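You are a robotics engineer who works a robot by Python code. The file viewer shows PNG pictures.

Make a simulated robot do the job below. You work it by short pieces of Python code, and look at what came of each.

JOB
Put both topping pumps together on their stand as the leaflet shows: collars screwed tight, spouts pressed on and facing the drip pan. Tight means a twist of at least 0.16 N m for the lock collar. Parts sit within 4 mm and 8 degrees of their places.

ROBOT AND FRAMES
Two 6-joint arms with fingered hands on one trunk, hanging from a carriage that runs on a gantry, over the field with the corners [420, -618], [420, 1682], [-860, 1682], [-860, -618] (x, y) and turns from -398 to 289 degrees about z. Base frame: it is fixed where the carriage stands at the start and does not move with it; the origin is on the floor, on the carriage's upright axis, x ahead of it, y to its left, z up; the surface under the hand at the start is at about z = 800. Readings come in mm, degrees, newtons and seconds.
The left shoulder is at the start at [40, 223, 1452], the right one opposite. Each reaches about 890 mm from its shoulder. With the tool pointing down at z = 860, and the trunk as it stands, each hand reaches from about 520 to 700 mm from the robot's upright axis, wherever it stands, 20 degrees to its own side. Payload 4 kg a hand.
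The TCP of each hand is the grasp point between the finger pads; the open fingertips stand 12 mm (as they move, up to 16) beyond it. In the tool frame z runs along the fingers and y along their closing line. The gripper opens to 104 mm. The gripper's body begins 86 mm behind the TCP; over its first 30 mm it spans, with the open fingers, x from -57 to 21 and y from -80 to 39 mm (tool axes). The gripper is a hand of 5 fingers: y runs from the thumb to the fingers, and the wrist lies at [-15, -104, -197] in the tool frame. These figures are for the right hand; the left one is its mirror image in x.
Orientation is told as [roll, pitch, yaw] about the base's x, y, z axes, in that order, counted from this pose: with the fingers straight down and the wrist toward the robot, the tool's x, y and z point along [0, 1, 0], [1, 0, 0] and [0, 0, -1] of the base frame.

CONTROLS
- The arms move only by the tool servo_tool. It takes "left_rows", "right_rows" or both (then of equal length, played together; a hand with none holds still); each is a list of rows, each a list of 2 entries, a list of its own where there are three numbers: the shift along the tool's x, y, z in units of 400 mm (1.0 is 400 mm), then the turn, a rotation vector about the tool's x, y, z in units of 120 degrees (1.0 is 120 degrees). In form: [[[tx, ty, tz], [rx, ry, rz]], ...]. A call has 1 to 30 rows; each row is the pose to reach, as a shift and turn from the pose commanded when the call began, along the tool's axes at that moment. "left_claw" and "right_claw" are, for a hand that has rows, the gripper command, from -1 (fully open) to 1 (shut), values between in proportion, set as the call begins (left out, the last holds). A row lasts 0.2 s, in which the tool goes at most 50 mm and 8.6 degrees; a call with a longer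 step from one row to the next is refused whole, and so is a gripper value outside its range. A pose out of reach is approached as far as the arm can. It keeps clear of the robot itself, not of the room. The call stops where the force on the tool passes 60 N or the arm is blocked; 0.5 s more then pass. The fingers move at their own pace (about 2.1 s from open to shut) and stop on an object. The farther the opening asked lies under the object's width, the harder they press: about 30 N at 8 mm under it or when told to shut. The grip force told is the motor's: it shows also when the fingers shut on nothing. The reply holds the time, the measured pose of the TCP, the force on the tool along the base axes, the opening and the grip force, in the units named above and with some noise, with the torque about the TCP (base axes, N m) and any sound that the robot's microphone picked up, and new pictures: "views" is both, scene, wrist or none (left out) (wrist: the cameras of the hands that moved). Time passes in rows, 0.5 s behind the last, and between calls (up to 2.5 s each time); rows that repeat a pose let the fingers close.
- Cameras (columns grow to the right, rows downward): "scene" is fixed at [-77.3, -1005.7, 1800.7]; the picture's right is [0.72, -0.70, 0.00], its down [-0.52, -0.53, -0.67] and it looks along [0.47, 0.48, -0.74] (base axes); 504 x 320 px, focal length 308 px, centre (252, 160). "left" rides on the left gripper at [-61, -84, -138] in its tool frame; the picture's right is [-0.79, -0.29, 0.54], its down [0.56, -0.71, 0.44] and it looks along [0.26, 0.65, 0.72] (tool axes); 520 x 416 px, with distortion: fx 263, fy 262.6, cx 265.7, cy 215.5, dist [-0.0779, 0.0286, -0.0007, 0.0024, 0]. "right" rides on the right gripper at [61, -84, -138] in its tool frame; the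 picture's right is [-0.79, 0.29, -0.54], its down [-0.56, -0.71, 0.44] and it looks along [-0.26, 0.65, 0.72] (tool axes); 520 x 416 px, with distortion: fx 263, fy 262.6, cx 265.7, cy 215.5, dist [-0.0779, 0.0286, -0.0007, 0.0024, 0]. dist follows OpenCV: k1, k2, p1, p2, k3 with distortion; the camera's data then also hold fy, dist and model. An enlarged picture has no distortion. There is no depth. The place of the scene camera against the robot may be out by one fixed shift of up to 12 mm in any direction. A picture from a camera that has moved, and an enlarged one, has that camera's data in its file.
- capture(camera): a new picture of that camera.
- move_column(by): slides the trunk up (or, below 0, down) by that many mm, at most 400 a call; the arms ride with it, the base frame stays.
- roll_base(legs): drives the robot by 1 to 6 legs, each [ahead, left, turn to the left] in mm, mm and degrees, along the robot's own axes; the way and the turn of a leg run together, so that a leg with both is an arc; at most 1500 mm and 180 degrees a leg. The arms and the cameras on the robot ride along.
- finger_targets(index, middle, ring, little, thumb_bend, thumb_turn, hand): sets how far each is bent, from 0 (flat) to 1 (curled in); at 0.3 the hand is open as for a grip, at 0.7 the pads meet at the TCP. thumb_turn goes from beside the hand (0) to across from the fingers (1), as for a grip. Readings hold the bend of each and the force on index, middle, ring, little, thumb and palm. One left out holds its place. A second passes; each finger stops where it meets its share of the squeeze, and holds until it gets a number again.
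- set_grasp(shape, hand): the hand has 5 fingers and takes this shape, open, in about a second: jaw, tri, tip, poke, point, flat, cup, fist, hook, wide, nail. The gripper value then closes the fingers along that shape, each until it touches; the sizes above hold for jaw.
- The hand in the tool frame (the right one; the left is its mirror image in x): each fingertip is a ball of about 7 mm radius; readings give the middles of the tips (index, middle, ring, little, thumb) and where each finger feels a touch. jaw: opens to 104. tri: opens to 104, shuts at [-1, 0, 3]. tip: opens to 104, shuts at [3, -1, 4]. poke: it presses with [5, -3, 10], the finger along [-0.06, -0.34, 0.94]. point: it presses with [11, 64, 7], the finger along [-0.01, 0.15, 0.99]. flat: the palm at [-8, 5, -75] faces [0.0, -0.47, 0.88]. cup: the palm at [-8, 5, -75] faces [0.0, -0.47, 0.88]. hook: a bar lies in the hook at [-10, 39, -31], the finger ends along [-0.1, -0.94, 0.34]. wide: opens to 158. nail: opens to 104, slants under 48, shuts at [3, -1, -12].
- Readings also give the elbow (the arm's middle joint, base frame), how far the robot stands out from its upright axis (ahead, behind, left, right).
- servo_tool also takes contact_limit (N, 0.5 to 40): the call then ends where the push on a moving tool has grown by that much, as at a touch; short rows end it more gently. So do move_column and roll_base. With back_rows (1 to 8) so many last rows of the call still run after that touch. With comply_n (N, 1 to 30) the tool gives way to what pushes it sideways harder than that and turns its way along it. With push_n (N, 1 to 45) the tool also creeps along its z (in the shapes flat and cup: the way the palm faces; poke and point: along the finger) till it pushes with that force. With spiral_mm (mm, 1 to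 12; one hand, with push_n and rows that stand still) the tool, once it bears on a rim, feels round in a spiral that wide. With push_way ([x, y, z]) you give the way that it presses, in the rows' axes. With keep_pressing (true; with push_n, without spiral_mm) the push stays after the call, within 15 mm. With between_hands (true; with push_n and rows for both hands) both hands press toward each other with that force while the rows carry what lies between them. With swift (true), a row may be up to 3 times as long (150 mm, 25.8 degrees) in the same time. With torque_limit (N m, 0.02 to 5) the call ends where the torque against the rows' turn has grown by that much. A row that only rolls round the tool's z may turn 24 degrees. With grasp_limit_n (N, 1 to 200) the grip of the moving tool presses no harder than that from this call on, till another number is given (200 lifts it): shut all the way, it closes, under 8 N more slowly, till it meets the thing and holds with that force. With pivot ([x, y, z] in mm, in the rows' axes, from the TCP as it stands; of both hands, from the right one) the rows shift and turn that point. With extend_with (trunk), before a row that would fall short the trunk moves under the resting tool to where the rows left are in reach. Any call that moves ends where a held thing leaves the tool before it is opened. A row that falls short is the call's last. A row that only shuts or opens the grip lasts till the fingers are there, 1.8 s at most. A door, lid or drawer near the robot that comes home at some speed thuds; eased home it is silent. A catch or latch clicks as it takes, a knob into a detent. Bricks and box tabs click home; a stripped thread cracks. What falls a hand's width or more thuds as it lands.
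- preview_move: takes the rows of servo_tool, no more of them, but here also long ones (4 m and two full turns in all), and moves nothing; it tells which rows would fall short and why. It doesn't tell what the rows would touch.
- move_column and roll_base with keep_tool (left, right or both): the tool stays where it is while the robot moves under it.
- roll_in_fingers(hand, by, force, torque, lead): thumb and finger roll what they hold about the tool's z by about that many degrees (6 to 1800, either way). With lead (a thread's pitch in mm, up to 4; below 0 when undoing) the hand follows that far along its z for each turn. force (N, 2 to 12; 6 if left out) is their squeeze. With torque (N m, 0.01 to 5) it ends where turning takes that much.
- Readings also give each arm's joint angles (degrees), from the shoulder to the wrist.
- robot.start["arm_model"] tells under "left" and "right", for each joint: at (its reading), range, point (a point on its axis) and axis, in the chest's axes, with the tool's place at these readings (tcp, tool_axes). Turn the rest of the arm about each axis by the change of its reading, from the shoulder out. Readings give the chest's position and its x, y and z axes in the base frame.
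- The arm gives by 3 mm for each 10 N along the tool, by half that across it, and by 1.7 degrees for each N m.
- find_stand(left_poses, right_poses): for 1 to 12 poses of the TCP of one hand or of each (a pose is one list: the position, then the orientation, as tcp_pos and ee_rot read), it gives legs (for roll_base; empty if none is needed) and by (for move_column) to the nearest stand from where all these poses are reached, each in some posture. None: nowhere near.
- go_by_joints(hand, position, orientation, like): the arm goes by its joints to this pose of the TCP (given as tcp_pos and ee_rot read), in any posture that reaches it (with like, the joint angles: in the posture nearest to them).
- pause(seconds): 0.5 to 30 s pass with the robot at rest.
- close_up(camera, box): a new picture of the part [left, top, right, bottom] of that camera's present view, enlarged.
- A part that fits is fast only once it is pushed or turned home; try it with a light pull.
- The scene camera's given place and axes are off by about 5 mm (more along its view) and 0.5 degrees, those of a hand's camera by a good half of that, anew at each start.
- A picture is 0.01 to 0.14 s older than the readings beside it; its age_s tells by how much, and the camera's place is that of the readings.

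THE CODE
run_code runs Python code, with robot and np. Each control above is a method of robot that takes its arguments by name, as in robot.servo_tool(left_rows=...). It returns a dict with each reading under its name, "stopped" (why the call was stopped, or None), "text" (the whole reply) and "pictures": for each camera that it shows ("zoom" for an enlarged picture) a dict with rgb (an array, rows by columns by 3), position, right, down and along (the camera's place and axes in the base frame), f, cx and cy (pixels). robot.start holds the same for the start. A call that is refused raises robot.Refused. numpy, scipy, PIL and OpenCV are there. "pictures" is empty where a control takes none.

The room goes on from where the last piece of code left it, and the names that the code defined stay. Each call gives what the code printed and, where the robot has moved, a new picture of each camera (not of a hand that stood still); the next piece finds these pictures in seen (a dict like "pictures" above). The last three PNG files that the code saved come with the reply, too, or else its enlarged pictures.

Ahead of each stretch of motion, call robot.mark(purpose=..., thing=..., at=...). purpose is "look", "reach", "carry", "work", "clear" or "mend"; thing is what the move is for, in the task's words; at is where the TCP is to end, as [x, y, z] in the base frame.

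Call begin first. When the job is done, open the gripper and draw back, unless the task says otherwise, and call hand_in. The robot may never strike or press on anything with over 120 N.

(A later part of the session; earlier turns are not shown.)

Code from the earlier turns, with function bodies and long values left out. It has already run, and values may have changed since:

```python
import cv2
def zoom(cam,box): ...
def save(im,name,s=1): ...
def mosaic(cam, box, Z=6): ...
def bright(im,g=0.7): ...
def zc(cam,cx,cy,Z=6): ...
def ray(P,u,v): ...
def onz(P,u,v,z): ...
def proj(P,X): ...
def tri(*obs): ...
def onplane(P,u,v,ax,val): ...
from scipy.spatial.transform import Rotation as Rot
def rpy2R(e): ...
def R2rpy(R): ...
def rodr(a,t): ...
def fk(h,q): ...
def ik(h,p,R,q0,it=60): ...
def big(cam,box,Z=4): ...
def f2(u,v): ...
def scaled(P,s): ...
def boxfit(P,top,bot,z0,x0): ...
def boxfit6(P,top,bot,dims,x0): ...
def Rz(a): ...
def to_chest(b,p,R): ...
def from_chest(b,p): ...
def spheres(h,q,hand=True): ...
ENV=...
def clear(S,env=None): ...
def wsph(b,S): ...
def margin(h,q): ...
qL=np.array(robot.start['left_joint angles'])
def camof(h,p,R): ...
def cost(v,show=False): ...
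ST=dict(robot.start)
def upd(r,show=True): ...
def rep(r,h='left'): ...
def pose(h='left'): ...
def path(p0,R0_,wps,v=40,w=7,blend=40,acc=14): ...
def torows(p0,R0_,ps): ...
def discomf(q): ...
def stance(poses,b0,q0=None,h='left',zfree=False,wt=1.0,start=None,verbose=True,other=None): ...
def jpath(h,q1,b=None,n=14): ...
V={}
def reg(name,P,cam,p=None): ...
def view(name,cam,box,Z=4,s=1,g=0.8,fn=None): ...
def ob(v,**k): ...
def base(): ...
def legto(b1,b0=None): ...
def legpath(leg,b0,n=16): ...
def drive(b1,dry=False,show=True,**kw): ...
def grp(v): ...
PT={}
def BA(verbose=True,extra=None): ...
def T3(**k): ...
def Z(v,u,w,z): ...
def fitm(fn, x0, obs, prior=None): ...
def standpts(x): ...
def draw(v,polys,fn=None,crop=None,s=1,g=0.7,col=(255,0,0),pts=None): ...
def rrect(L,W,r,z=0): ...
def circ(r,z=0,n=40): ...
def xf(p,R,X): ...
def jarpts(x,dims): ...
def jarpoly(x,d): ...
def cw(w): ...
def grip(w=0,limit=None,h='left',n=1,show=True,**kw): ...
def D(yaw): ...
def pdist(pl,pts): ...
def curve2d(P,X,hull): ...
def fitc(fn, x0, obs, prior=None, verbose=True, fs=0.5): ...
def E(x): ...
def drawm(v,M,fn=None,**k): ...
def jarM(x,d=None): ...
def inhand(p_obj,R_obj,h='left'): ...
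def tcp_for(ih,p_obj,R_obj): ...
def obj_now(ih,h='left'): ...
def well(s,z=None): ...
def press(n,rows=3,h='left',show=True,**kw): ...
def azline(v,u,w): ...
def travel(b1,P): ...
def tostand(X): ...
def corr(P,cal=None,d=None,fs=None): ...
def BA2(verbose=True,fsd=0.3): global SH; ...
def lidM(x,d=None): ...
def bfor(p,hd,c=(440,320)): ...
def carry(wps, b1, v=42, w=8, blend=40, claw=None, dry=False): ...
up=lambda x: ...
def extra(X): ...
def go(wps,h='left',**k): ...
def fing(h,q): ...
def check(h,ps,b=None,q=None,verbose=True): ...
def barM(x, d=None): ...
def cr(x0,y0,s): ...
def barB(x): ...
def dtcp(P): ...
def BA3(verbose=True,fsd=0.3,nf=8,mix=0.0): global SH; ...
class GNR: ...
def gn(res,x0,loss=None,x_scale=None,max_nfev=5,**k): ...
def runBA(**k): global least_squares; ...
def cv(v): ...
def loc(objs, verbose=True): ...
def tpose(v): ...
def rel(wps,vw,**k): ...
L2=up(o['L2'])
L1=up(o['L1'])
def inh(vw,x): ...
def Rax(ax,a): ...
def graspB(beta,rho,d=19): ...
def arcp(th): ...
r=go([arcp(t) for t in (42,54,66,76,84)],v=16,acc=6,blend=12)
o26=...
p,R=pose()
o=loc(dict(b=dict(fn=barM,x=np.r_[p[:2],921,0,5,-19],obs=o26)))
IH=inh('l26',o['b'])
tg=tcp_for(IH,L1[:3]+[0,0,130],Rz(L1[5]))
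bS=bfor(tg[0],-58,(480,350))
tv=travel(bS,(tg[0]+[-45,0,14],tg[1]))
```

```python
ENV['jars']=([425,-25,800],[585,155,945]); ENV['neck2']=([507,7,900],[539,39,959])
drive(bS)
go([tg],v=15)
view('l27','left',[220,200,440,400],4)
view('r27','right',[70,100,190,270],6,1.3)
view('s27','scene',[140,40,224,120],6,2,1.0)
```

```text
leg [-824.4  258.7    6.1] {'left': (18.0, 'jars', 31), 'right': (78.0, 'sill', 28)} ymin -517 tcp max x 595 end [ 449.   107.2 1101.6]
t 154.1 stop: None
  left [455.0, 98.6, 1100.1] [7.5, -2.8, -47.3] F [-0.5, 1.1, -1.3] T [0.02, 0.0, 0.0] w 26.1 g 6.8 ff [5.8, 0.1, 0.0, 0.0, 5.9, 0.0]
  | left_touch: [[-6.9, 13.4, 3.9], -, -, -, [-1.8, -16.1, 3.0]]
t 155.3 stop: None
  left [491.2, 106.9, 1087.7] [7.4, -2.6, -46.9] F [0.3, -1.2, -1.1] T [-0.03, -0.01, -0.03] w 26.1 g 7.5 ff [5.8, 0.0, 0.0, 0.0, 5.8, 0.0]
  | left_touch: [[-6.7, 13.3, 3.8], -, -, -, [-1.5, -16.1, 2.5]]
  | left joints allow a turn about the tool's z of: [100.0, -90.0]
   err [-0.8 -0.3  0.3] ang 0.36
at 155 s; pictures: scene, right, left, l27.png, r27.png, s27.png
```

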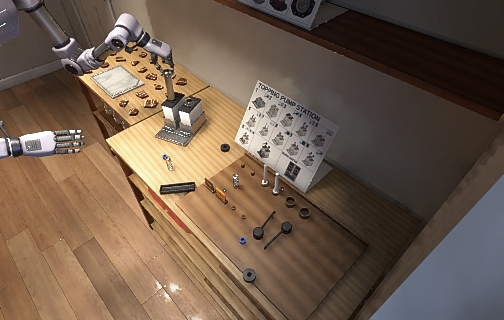

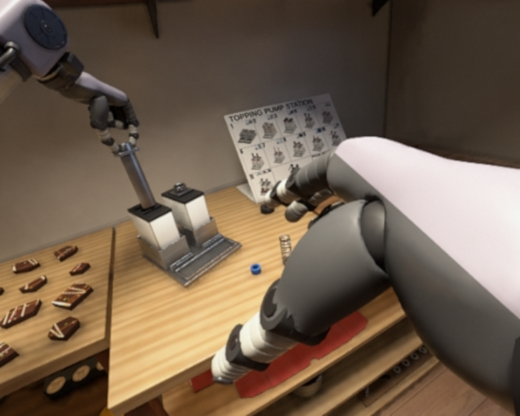

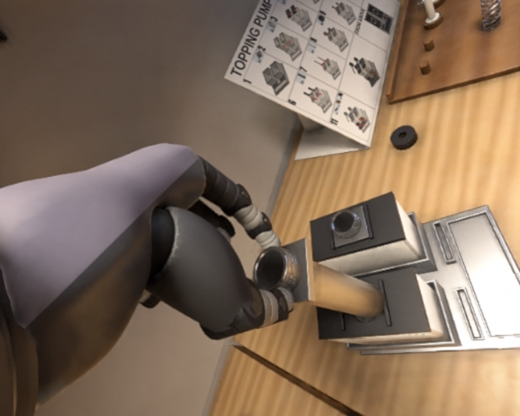

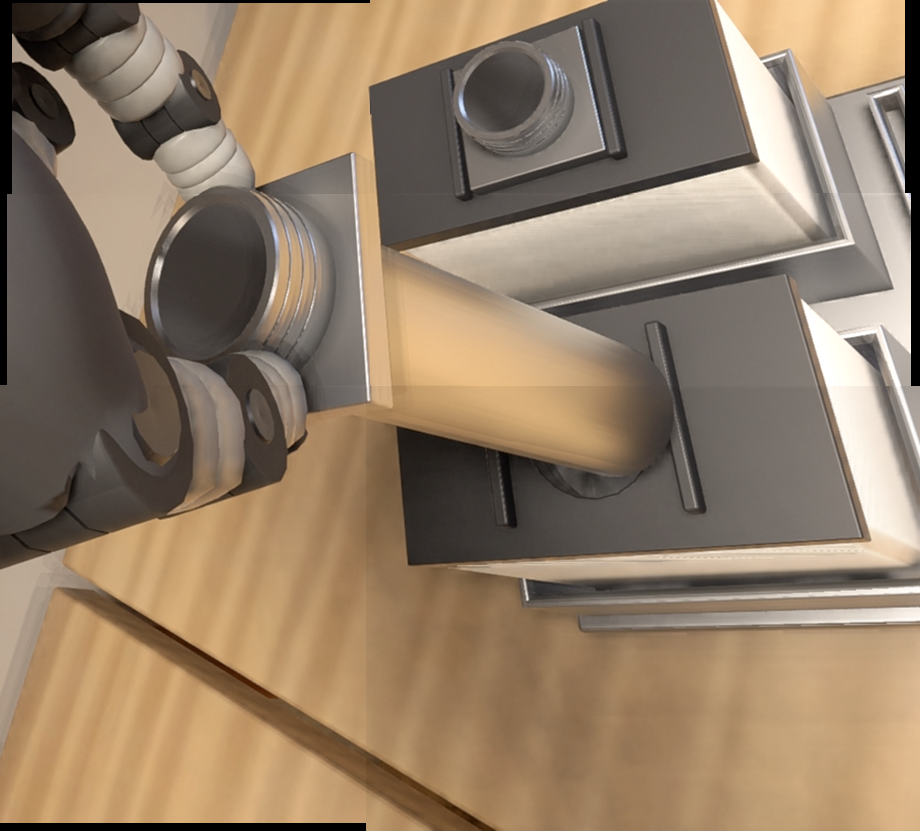

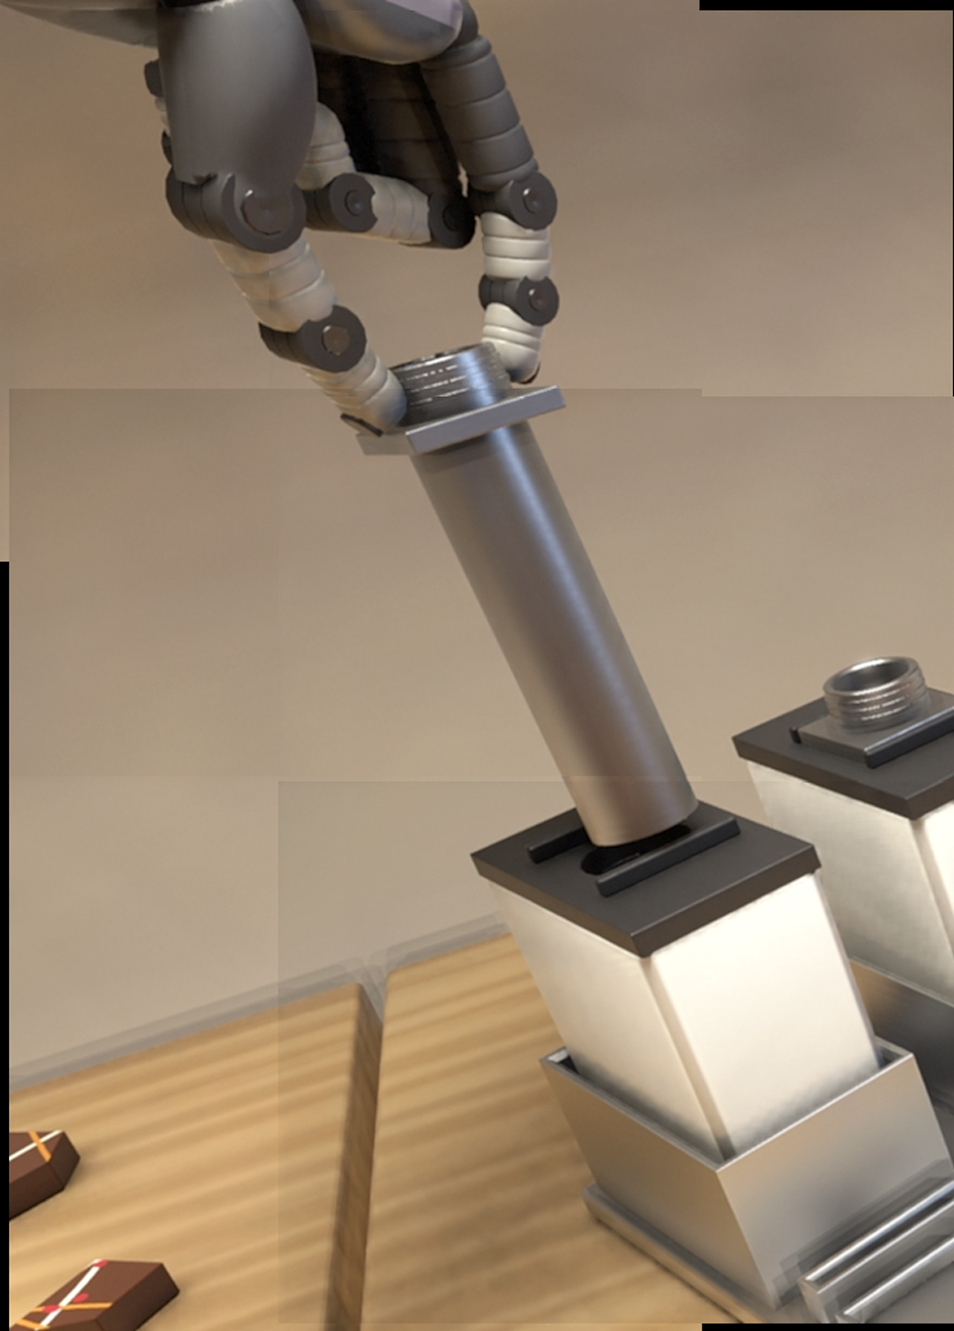

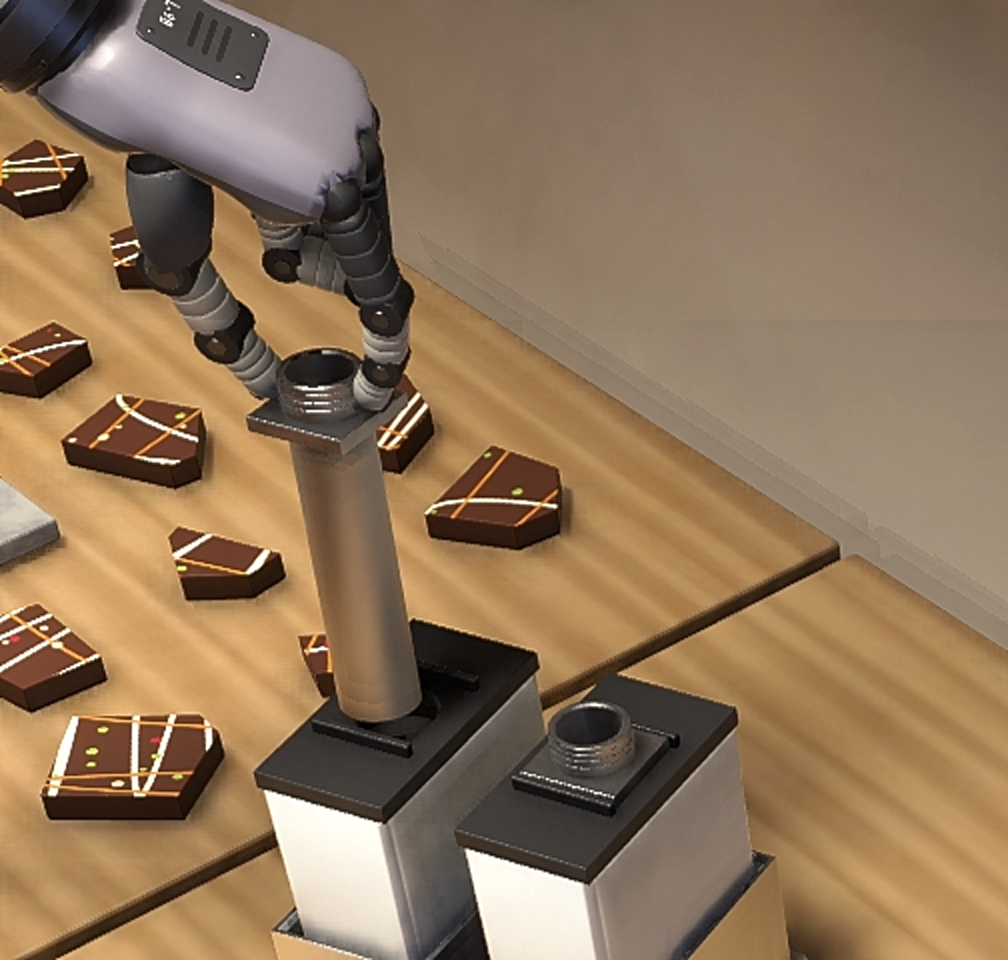

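```python
ob('l27',wRfr=(790,48),wRfl=(855,245),wLfr=(882,325),wLbl=(523,606))
ob('r27',wLbl=(539,1060),wLfl=(718,1171),wLfr=(914,1054))
ob_b=[('l27','Pmm',(355,153)),('l27','Pmp',(369,403)),('l27','Pbmp',(391,408)),('l27','Ht',[(420,262),(600,335),(655,365),(673,412),(660,452),(615,476),(500,451),(400,427)]),('l27','Hn',[(228,185),(165,225),(145,295),(334,290)]),
('r27','Pmp',(406,431)),('r27','Pmm',(558,386)),('r27','Pbmm',(566,405)),('r27','Ppp',(355,435)),('r27','Ht',[(420,472),(500,645),(590,838),(622,846),(672,830),(697,803),(620,620),(535,435)]),
('s27','Pmp',(246,419)),('s27','Pmm',(342,440)),('s27','Ppm',(406,395)),('s27','Ht',[(297,480),(338,700),(380,722),(420,695),(385,480)])]
oL1c=[('l27','Pmm',(787,275)),('l27','Pmp',(864,538)),('l27','Ppp',(408,564)),('l27','hole',[(595,498),(545,478),(635,480)]),('r27','Ppp',(470,854)),('r27','Pmp',(632,933)),('r27','Pmm',(814,844)),('s27','Pmp',(254,773)),('s27','Pmm',(384,806)),('s27','Ppm',(538,655))]
oL2c=[('l27','Ppm',(370,87)),('l27','Pmp',(752,153)),('r27','Ppp',(732,738)),('r27','Pmp',(905,797)),('s27','Pmp',(455,830)),('s27','Pmm',(588,866)),('s27','Ppm',(737,708))]
oN2=[('l27','Pmm',(578,26)),('l27','Pmp',(605,151)),('l27','Ppp',(471,188)),('l27','bore',[(505,50),(461,95),(545,85),(500,131)]),('l27','Hn',[(508,41),(453,95)]),('r27','bore',[(835,685),(875,664),(913,669),(875,691)]),('r27','Hn',[(823,690),(890,657),(922,678)]),('s27','Hn',[(590,701),(548,735),(634,735)])]
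p,R=obj_now(IH)
o=loc(dict(b=dict(fn=barM,x=np.r_[p,Rot.from_matrix(R).as_euler('xyz',degrees=True)],obs=ob_b),L2=dict(fn=lambda x:lidM(up(x)),x=np.r_[L2[:3],L2[5]],obs=oL2c,sd=[1,1,.3,1]),L1=dict(fn=lambda x:lidM(up(x)),x=np.r_[L1[:3],L1[5]],obs=oL1c,sd=[.4,.4,.3,.3]),N2=dict(fn=lambda x:barM(up(x)),x=np.r_[L2[:3],L2[5]],obs=oN2,sd=[2,2,.5,2])))
print(barM(o['b'])['Pbot'],tpose('l27')[0],pose()[0])
```

```text
big res b r27 Ht [ 0.8  0.2 -0.3 -1.4 -1.7  0.1 -0.9 -0.1]
   big res L2 s27 Pmm [-0.4  1. ]
   big res L1 s27 Pmm [-0.6  1.1]
   big res L1 s27 Ppm [-0.2 -1.2]
   big res N2 r27 bore [-0.1  0.2  1.2  0.7]
b [488.35, 105.75, 1069.3, -0.68, 4.63, 21.31] sd [0.4, 0.27, 0.3, 0.13, 0.17, 0.44]
L2 [523.37, 23.24, 939.7, 21.74] sd [0.35, 0.31, 0.25, 0.23]
L1 [489.49, 106.48, 939.87, 22.18] sd [0.25, 0.22, 0.24, 0.16]
N2 [523.16, 23.24, 940.52, 22.25] sd [0.37, 0.28, 0.35, 0.62]
[[480.  101.  951.5]] [ 491.8  106.6 1086.8] [ 491.2  106.9 1087.7]
at 155 s; pictures: none, as the robot has not moved
```

```python
L2=up(o['L2']); L1=up(o['L1']); N2=up(o['N2']); IH=inh('l27',o['b'])
rel([tcp_for(IH,L1[:3]+[0,0,125],Rz(L1[5]))],'l27',v=6,w=1.5,acc=4)
view('l28','left',[250,220,440,370],5)
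view('r28','right',[110,170,190,240],6,1.7)
p,R=obj_now(IH); xb=np.r_[p,Rot.from_matrix(R).as_euler('xyz',degrees=True)]; print(xb)
drawm('l28',{**lidM(L1),**barM(xb)},'a.png'); None
```

```text
t 156.7 stop: None
  left [492.1, 106.8, 1083.9] [12.3, -4.0, -46.3] F [1.2, 0.1, -2.1] T [-0.01, -0.03, 0.01] w 26.1 g 7.3 ff [5.8, 0.0, 0.1, 0.1, 5.8, 0.0]
  | left_touch: [[-6.8, 13.4, 3.9], -, -, -, [-1.2, -16.8, 3.0]]
  | left joints allow a turn about the tool's z of: [100.0, -100.0]
   err [ 1.  -0.2  0.4] ang 0.47
[ 490.   106.6 1066.2   -0.2   -0.3   22.2]
at 157 s; pictures: scene, left, l28.png, r28.png, a.png
```

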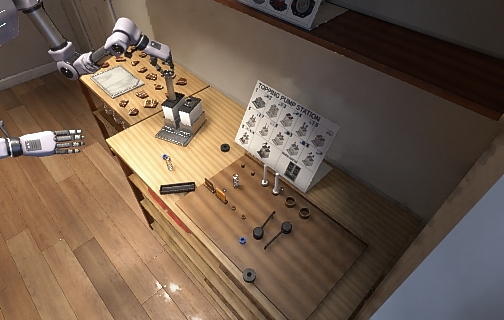

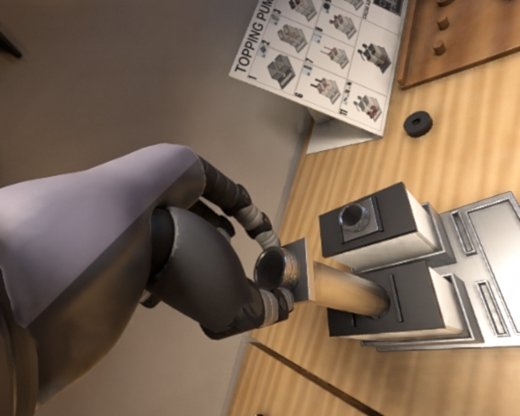

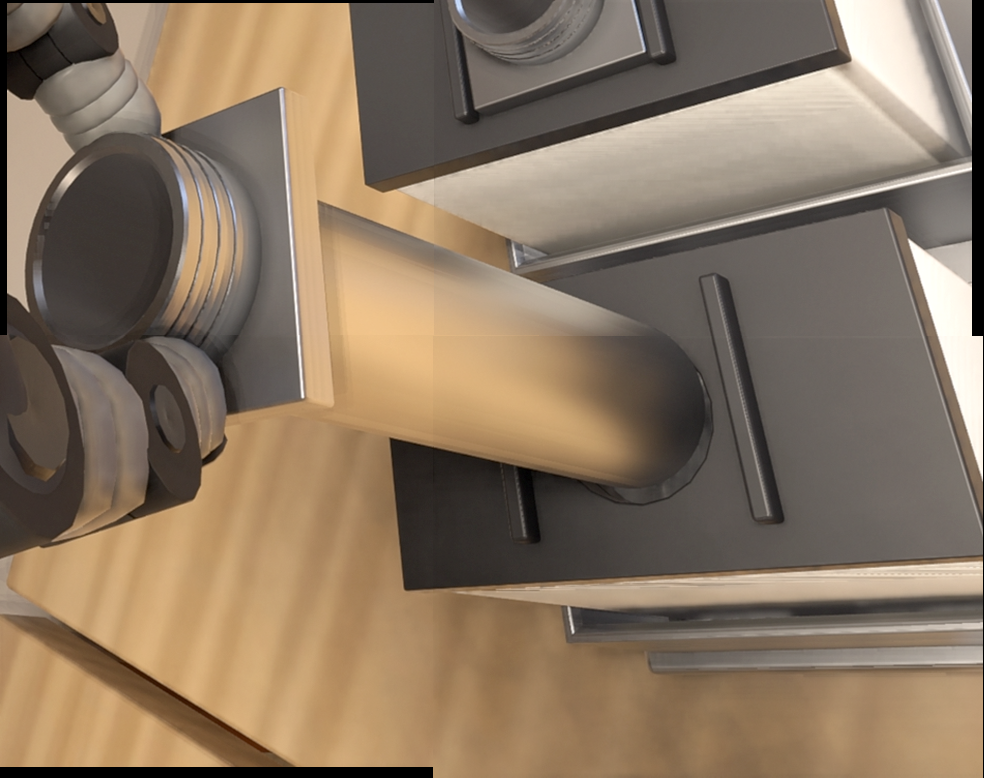

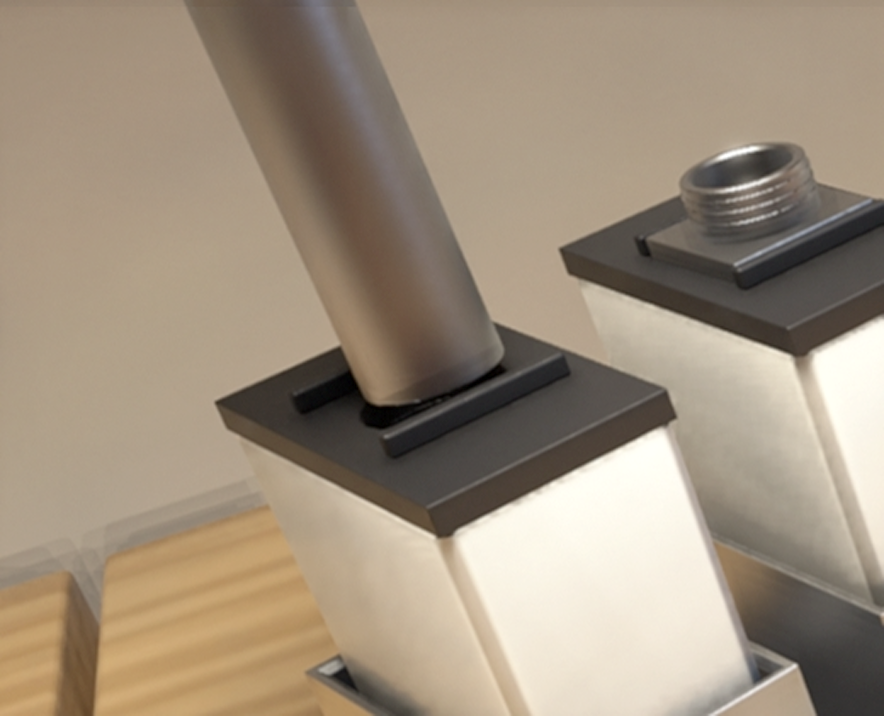

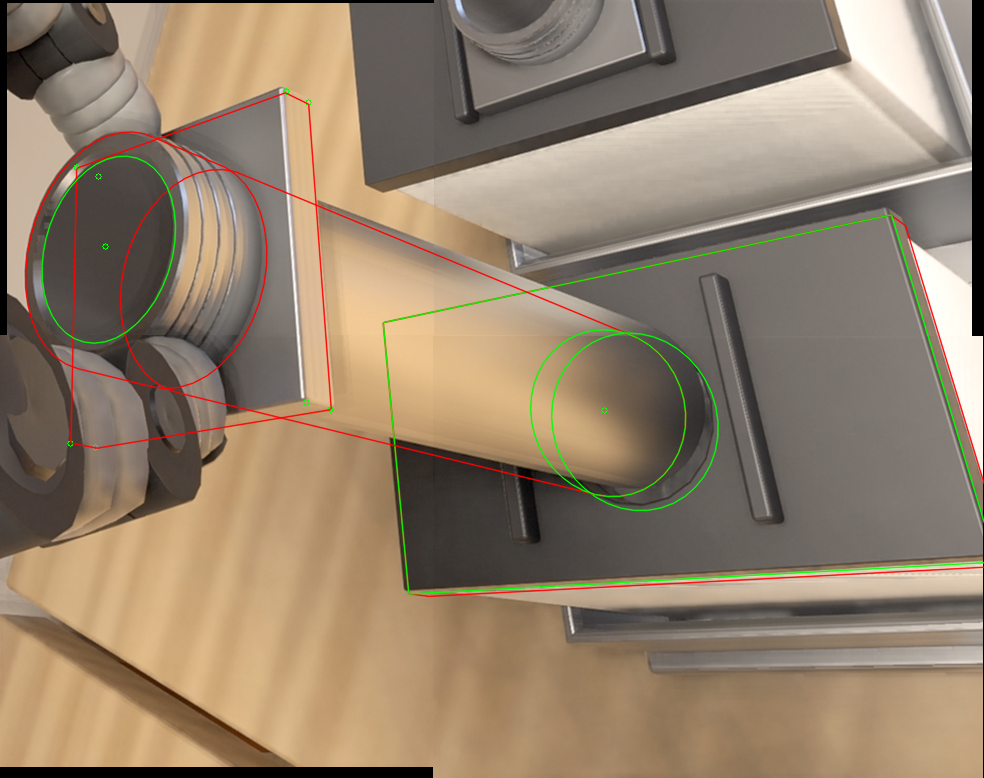

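```python
ob_b=[('l28','Pmm',(283,88)),('l28','Pmp',(303,401)),('l28','Pbmp',(333,405)),('l28','Ht',[(340,208),(600,305),(675,342),(706,405),(685,463),(630,488),(480,458),(360,428)]),('l28','Hn',[(135,133),(55,175),(26,275)]),
('r28','Ht',[(195,20),(280,210),(364,398),(400,405),(470,383),(504,348),(440,200),(368,20)])]
oL1c=[('l28','Pmm',(888,208)),('l28','Ppp',(404,589)),('l28','top',[(700,573),(940,400)]),('l28','hole',[(640,504),(712,415),(690,480)]),('r28','Ppp',(214,403)),('r28','Pmp',(428,505)),('r28','Pmm',(667,391))]
o=loc(dict(b=dict(fn=barM,x=xb,obs=ob_b,sd=[1,1,1,5,5,2]),L1=dict(fn=lambda x:lidM(up(x)),x=np.r_[L1[:3],L1[5]],obs=oL1c,sd=[.3,.3,.3,.2])))
bot=barM(o['b'])['Pbot'][0]; print(bot,o['L1'])
```

```text
big res L1 r28 Pmp [0. 1.]
b [489.76, 106.49, 1064.72, -0.45, 1.69, 22.05] sd [0.48, 0.33, 0.47, 0.14, 0.18, 0.48]
L1 [489.54, 106.39, 940.04, 22.21] sd [0.28, 0.28, 0.3, 0.14]
[486.9 104.3 946.6] [489.5 106.4 940.   22.2]
at 157 s; pictures: none, as the robot has not moved
```

```python
pt,Rt=tpose('l28'); d=np.r_[L1[:2]-bot[:2],0]; d2=np.r_[L1[:2]-o['b'][:2],0]; dz=o['b'][2]-L1[2]
w=[(pt+d+[0,0,-2.5],Rt),(pt+d+[0,0,-16],Rt),(pt+d2+[0,0,-60],Rt),(pt+d2+[0,0,-dz-3],Rt)]
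r=rel(w,'l28',v=8,w=2,blend=1,acc=3,contact_limit=2.5)
view('l29','left',[220,200,400,380],4)
view('r29','right',[110,170,190,240],6,1.7)
```

```text
t 162.8 stop: stopped in row 19 (left hand): the force on the tool changed by as much as was asked; the commanded pose now lies on the row's line, as far along as the tool got
  left [491.5, 106.2, 959.0] [12.1, -4.1, -46.4] F [-0.1, 0.2, -0.4] T [0.01, 0.03, 0.01] w 26.8 g 6.9 ff [5.9, 0.0, 0.0, 0.1, 6.0, 0.1]
  | left_touch: [[-6.7, 12.2, 3.9], -, -, -, [-0.9, -15.7, 2.6]]
  | left joints allow a turn about the tool's z of: [120.0, -130.0]
  | stopped in row 19 (left hand): the force on the tool changed by as much as was asked; the commanded pose now lies on the row's line, as far along as the tool got
   err [-0.3 -0.6  2.9] ang 0.25
at 163 s; pictures: scene, left, l29.png, r29.png
```

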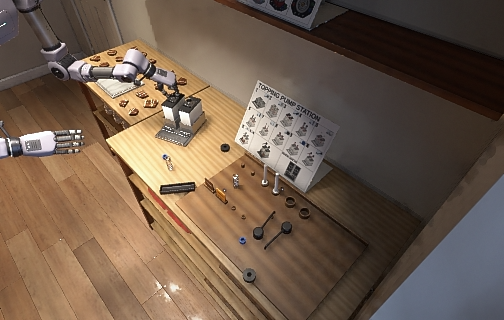

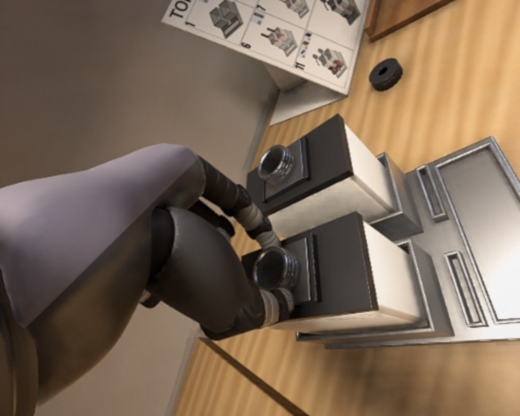

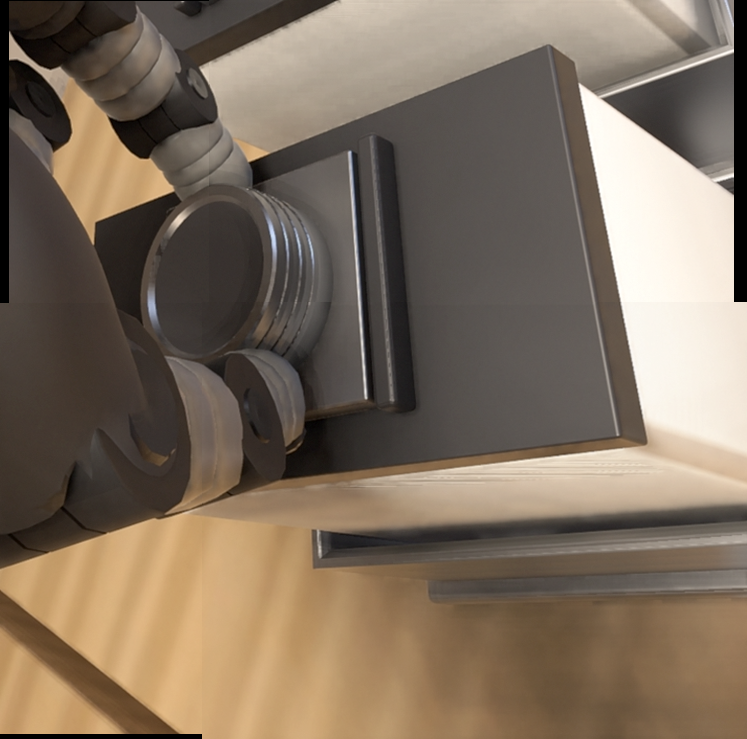

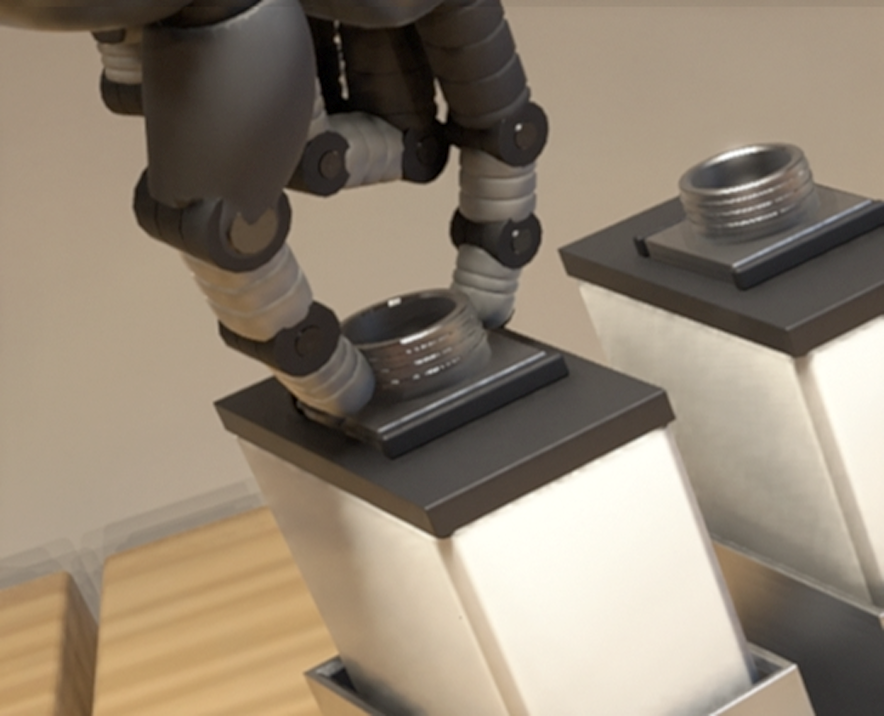

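```python
def intool(v,uv,x,vw):
    p,R=tpose(vw); o,d=ray(cv(v),*uv); o=R.T@(o-p); d=R.T@d; return o+d*(x-o[0])/d[0]
print('mid PIP',intool('r27',(453,213),2,'l27'),'DIP',intool('r27',(352,203),2,'l27'),'idx PIP',intool('r27',(532,200),-17,'l27'),'DIP',intool('r27',(537,300),-15,'l27'),'th',intool('r27',(268,213),-12,'l27'),intool('r27',(335,340),-8,'l27'))
print('ring PIP',intool('r21',(313,212),20,'l21'),'DIP',intool('r21',(201,180),20,'l21'))
p,R=tpose('l27'); print(R.T@(T3(r27=(352,203),s27=(280,265))[0]-p),R.T@(T3(r27=(532,200),s27=(383,318))[0]-p),R.T@(T3(r27=(537,300),s27=(383,375))[0]-p))
# cards
print('choc',T3(r20=(127,482),r2=(958,839)),T3(r20=(255,431),r2=(1081,830)),T3(r12=(54,377),r2=(958,839)),T3(l20=(363,707),r20=(255,431)))
print('car',T3(r20=(311,405),D2=(243,577)),T3(r2=(1264,816),D2=(345,668)))
print(PT['ball'],PT['ball2'],PT['spring'],PT['springL'],PT['p1'],PT['p2'])
print('rail',[Z('D2',*uv,827.5) for uv in [(583,145),(598,135)]],Z('l3',610,447,827.5),Z('l3',970,133,827.5),Z('l3',981,148,827.5))
a=cv2.resize(V['l3']['rgb'][620:870,210:480],None,fx=3,fy=3,interpolation=cv2.INTER_CUBIC); save(bright(a),'a.png')
view('s29','scene',[200,160,284,213],6,2.5,0.8)
```

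```text
mid PIP [  2.   23.6 -33.1] DIP [  2.   -5.5 -43. ] idx PIP [-17.   32.8 -35.1] DIP [-15.   25.8 -10.4] th [-12.  -40.2 -50.1] [ -8.  -32.4 -17.4]
ring PIP [ 20.   17.4 -36.4] DIP [ 20.   -6.3 -49.7]
[  2.5  -5.1 -43. ] [-16.7  33.1 -34.9] [-15.2  26.   -9.9]
choc (array([ 336.3, -310.7,  861.5]), [0.3, 0.3]) (array([ 338.5, -359.7,  859.8]), [0.1, 0.1]) (array([ 338.1, -309.2,  860.2]), [0.5, 0.5]) (array([ 337. , -360. ,  860.6]), [0.2, 0.2])
car (array([ 333.3, -383.6,  863. ]), [0.8, 0.8]) (array([ 333.1, -433.5,  863.4]), [0.9, 0.9])
[ 367.8 -388.2  820.7] [ 537.9 -542.   820.7] [ 417.7 -401.1  880.4] [ 287.7 -123.8  867.7] [ 510.1 -472.8  925.8] [ 510.3 -532.7  925.4]
rail [array([ 565.7, -294.4,  827.5]), array([ 573.2, -294.5,  827.5])] [ 566.9 -688.7  827.5] [ 573.1 -912.1  827.5] [ 563.7 -910.4  827.5]
at 163 s; pictures: a.png, s29.png
```

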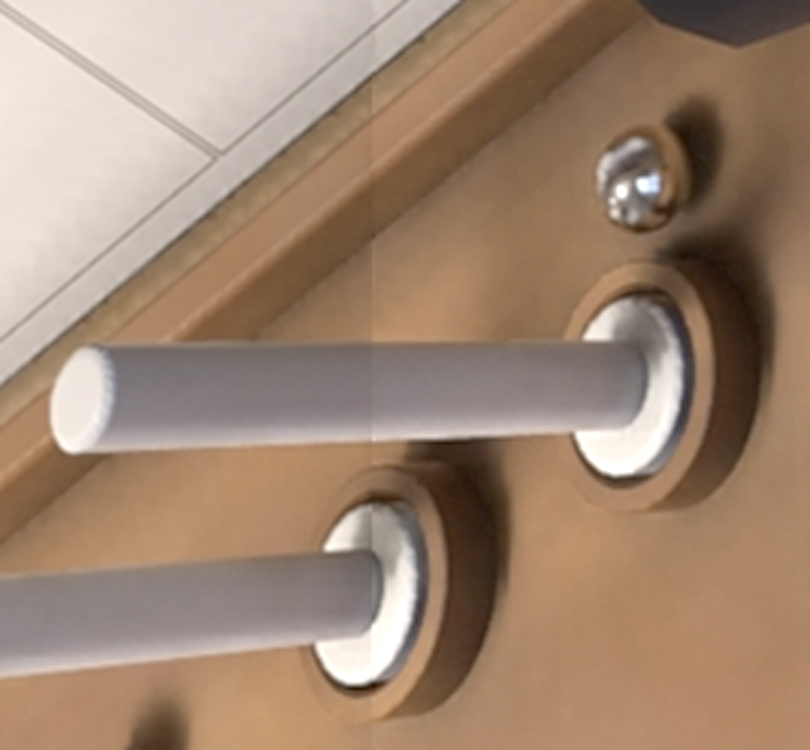

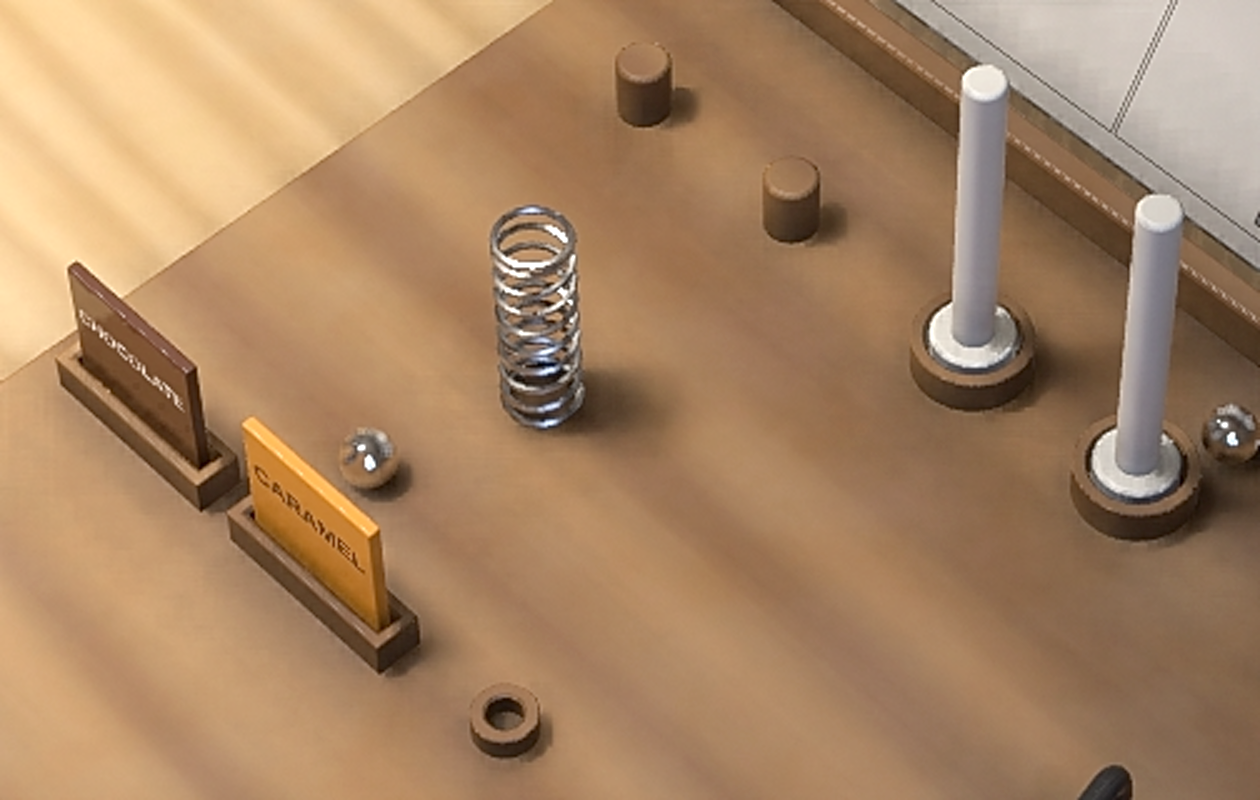

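```python
def handS(w,shape='tri'):
    S=[]
    def seg(a,b,r0,r1,n=4):
        for t in np.linspace(0,1,n): S.append(np.r_[np.array(a,float)+(np.array(b,float)-a)*t,r0+(r1-r0)*t])
    ty=w/2+7
    T=[0.7,-ty-0.5,3]; IP=[0.5,-ty-10*min(1,(104-w)/45+0.1),-17.5]; MC=[0,-40-(ty-22)*0.33,-50]
    seg(T,IP,7.5,9.5); seg(IP,MC,10,13); seg(MC,[0,-33,-92],15,16)
    for x,ext in [(-1,True),(1,shape=='tri')]:
        x0=(-6.5-w*0.04) if x<0 else 10
        if ext:
            t=[x0,ty-0.5,4]; d=[x0+0.7*x,ty+8-(ty-18)*0.2,-10.5]; p=[10.3*x,33+(ty-18)*0.45,-35]
            seg(t,d,7.5,9); seg(d,p,9,10); seg(p,[11.5*x,14,-78],10,11)
        else:
            seg([10,15,-80],[10,23.6,-33],10,10); seg([10,23.6,-33],[10,-5.5,-43],10,9); seg([10,-5.5,-43],[10,-3,-58],9,8,2)
    seg([30,13,-82],[28,18,-36],10,10); seg([28,18,-36],[28,-7,-47],10,9); seg([28,-7,-47],[27,-6,-62],9,8,2)
    seg([49,8,-88],[46,12,-46],10,10); seg([46,12,-46],[44,-10,-53],10,9); seg([44,-10,-53],[43,-9,-68],9,8,2)
    for x in (-7,8,25,42): seg([x,10,-86],[x*0.75+3,-58,-140],15,19,6)
    seg([15,-66,-146],[15,-80,-165],38,40,2); seg([15,-104,-197],[15,-104,-197],58,58,1); seg([-25,-85,-160],[-64,-92,-147],13,21,4)
    return np.array(S)
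OB={}
def cyl(n,x,y,r,z1,z0=800): OB[n]=('c',x,y,r,z0,z1)
def obox(n,c,half,yaw,z1,z0=800): OB[n]=('b',np.array(c,float),np.array(half,float),yaw,z0,z1)
def sdist(S,skip=()):
    out={}
    for n,o in OB.items():
        if n in skip: continue
        if o[0]=='c': dr=np.hypot(S[:,0]-o[1],S[:,1]-o[2])-o[3]
        elif o[0]=='b':
            q=np.abs((S[:,:2]-o[1])@Rz(o[3])[:2,:2])-o[2]; dr=np.hypot(np.maximum(q[:,0],0),np.maximum(q[:,1],0))+np.minimum(q.max(1),0)
        else:
            d=((S[:,:3]-[595.6,0,805.3])@np.array([-0.866,0,0.5])); m=np.maximum(0,np.abs(S[:,1]+403)-212); out[n]=float((np.hypot(np.maximum(d,0),m)-S[:,3]).min()); continue
        dz=np.maximum(S[:,2]-o[5],o[4]-S[:,2]); d=np.hypot(np.maximum(dr,0),np.maximum(dz,0))+np.minimum(np.maximum(dr,dz),0)
        out[n]=float((d-S[:,3]).min())
    return out
def room(p,R,w,shape='tri',skip=(),lift=(0,20,50),n=3):
    H=handS(w,shape); best={}
    for dz in lift:
        S=H.copy(); S[:,:3]=xf(np.array(p)+[0,0,dz],R,H[:,:3])
        for k,v in sdist(S,skip).items(): best[k]=min(best.get(k,1e9),v)
    return sorted(((round(v,1),k) for k,v in best.items()))[:n]
OB['leaflet']=('l',)
cyl('spring2',417.7,-401.1,12,882); cyl('spring1',287.7,-123.8,12,870); cyl('ring1',306,-56,10.5,815); cyl('ring2',270.5,-598,10.5,828)
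cyl('rod1',510.1,-472.8,6,926); cyl('rod2',510.3,-532.7,6,926); cyl('h1',510.1,-472.8,17.5,824); cyl('h2',510.3,-532.7,17.5,824)
cyl('peg1',510,-343,7.5,832); cyl('peg2',510,-403,7.5,832); cyl('bh1',*Z('S1',902,562,833)[:2],22,834); cyl('bh2',*Z('S1',989,627,833)[:2],22,834)
obox('rail',[569.3,-603],[4.2,310],0,827.5); obox('choc',[338.5,-335],[3,25.5],0,862); obox('car',[334,-408.5],[3,25.5],0,863); obox('chH',[335,-335],[7.5,31],0,824); obox('caH',[335,-408],[7.5,31],0,824)
cyl('seat1',340.5,-473,8.5,820); cyl('seat2',340.5,-528,8.5,820); cyl('collar1',533,-200,22.5,817); cyl('collar2',201,-703,22.5,830); cyl('sp1',329.8,-616.5,19.5,838); cyl('sp2',415,-672.5,19.5,838)
def ori(yaw,ty=0,tx=0): return D(yaw)@Rax([0,1,0],ty)@Rax([1,0,0],tx)
BC=np.array([1,-1.0,3.5])
for nm in ['ball','ball2']:
    res=[]
    for yaw in range(-150,31,10):
        for ty in range(-20,21,5):
            R=ori(yaw,ty); c=np.r_[PT[nm][:2],821.5]; res.append((room(c-R@BC,R,30),yaw,ty))
    res.sort(key=lambda t:-t[0][0][0]+abs(t[2])*0.1)
    for r_ in res[:8]: print(nm,r_)
print(ori(-90,10)[:,2])
```

```text
ball ([(-1.3, 'choc'), (-0.3, 'caH'), (-0.1, 'car')], -40, 10)
ball ([(-1.9, 'choc'), (0.2, 'car'), (1.7, 'chH')], -50, 20)
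ball ([(-2.7, 'spring2'), (-1.6, 'car'), (0.8, 'choc')], -90, 15)
ball ([(-3.7, 'spring2'), (-1.2, 'choc'), (5.9, 'chH')], -60, -5)
ball ([(-4.3, 'choc'), (-2.2, 'spring2'), (5.4, 'chH')], -60, 0)
ball ([(-2.9, 'car'), (-0.9, 'caH'), (1.8, 'choc')], -40, 15)
ball ([(-4.0, 'choc'), (-2.5, 'spring2'), (0.3, 'caH')], -40, 5)
ball ([(-3.9, 'spring2'), (-2.8, 'caH'), (-2.8, 'choc')], -20, -10)
ball2 ([(8.3, 'h2'), (8.8, 'rod2'), (8.9, 'bh1')], -100, -5)
ball2 ([(8.4, 'h2'), (9.3, 'bh1'), (12.5, 'rail')], -100, -10)
ball2 ([(8.4, 'h2'), (9.7, 'bh1'), (11.3, 'rail')], -100, -15)
ball2 ([(6.7, 'leaflet'), (8.4, 'h2'), (10.1, 'bh1')], -100, -20)
ball2 ([(5.0, 'h2'), (8.3, 'rod2'), (8.6, 'rail')], -90, -5)
ball2 ([(4.9, 'h2'), (9.2, 'rod2'), (9.9, 'rail')], -110, -5)
ball2 ([(5.0, 'h2'), (7.4, 'rail'), (10.1, 'bh1')], -90, -10)
ball2 ([(4.9, 'h2'), (8.8, 'rail'), (10.1, 'bh1')], -110, -10)
[ 0.2  0.  -1. ]
at 163 s; pictures: none, as the robot has not moved
```

```python
print(ST['left_bend'])
N1=np.r_[L1[:3],0,0,L1[5]]; HELD=np.zeros((0,4)); ENV['neck1']=([473,90,900],[506,123,959])
cB=np.r_[PT['ball'][:2],821.0]; Rg=ori(-88,3); pg=cB-Rg@BC
b1=bfor(pg,-62,(450,345)); print(b1); check('left',[(pg+[0,0,170],Rg),(pg,Rg)],b=b1,q=qL)
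p,R=pose()
robot.mark(purpose='clear',thing='second barrel',at=[float(p[0]),float(p[1]),1000])
grip(42,n=2,show=False)
robot.mark(purpose='reach',thing='first ball',at=[float(a) for a in pg])
tv=travel(b1,(pg+[10,25,178],ori(-75))); print(tv[0],R2rpy(tv[1]))
carry([(p+[0,0,32],R),tv],b1,blend=15)
r=upd(robot.finger_targets(index=0.6,middle=0.6,ring=0.05,little=0.05,thumb_bend=0.57,hand='left')); print(r['left_fingertips'],r['left_bend'])
go([(pg+[0,0,62],Rg)],v=36)
print(ST['left_fingertips'])
view('l30','left',[220,180,460,416],4,g=0.7)
view('r30','right',[60,170,220,340],6,g=0.7)
```

```text
[0.62, 1.0, 1.0, 1.0, 0.58, 1.0]
[-149.3 -153.9  -62.  1453. ]
check left n 2 ikerr 0.2 margin 31 dq 32 j2min 16 clear (63.0, 'table', 18) q [ -1.   15.6   0.   81.5  35.4 -47.9 -38.2]
[ 487.   144.6 1002.4] [  0.    0.  -71.5]
   err [-0.   0.2 -0.1] ang 0.36
leg [ 364.5 -322.    -3.5] {'left': (31.0, 'neck1', 19), 'right': (265.0, 'table', 25)} ymin -154 tcp max x 487 end [ 376.5 -364.  1002.3]
t 169.4 stop: None
  left [370.5, -358.3, 1001.8] [0.0, 0.3, -75.2] F [0.0, 0.4, -0.9] T [-0.02, 0.0, 0.01] w 42.4 g 0.1 ff [0.0, 0.0, 0.0, 0.0, 0.0, 0.0]
t 170.6 stop: None
  left [370.4, -358.6, 1001.8] [0.0, 0.3, -75.2] F [0.1, 0.7, 0.2] T [-0.01, 0.0, -0.02] w 32.7 g 0.0 ff [0.0, 0.1, 0.0, 0.1, 0.0, 0.0]
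[[-6.6, 19.7, 3.7], [9.9, -0.7, -38.0], [26.5, -6.2, -46.7], [42.0, -9.8, -55.1], [0.1, -27.8, 3.3]] [0.59, 0.87, 0.9, 0.92, 0.55, 1.0]
t 172.4 stop: None
  left [365.2, -387.8, 886.9] [3.0, -0.2, -88.2] F [-0.9, -0.3, 0.0] T [0.02, 0.02, 0.0] w 32.7 g 0.1 ff [0.0, 0.1, 0.1, 0.1, 0.0, 0.0]
  | left joints allow a turn about the tool's z of: [140.0, -200.0]
   err [-1.4  1.4  0.5] ang 0.28
[[-6.6, 19.7, 3.7], [10.1, 5.1, -22.9], [27.2, 1.9, -28.9], [43.1, -4.4, -43.7], [-0.7, -26.2, 3.6]]
at 172 s; pictures: scene, right, left, l30.png, r30.png
```

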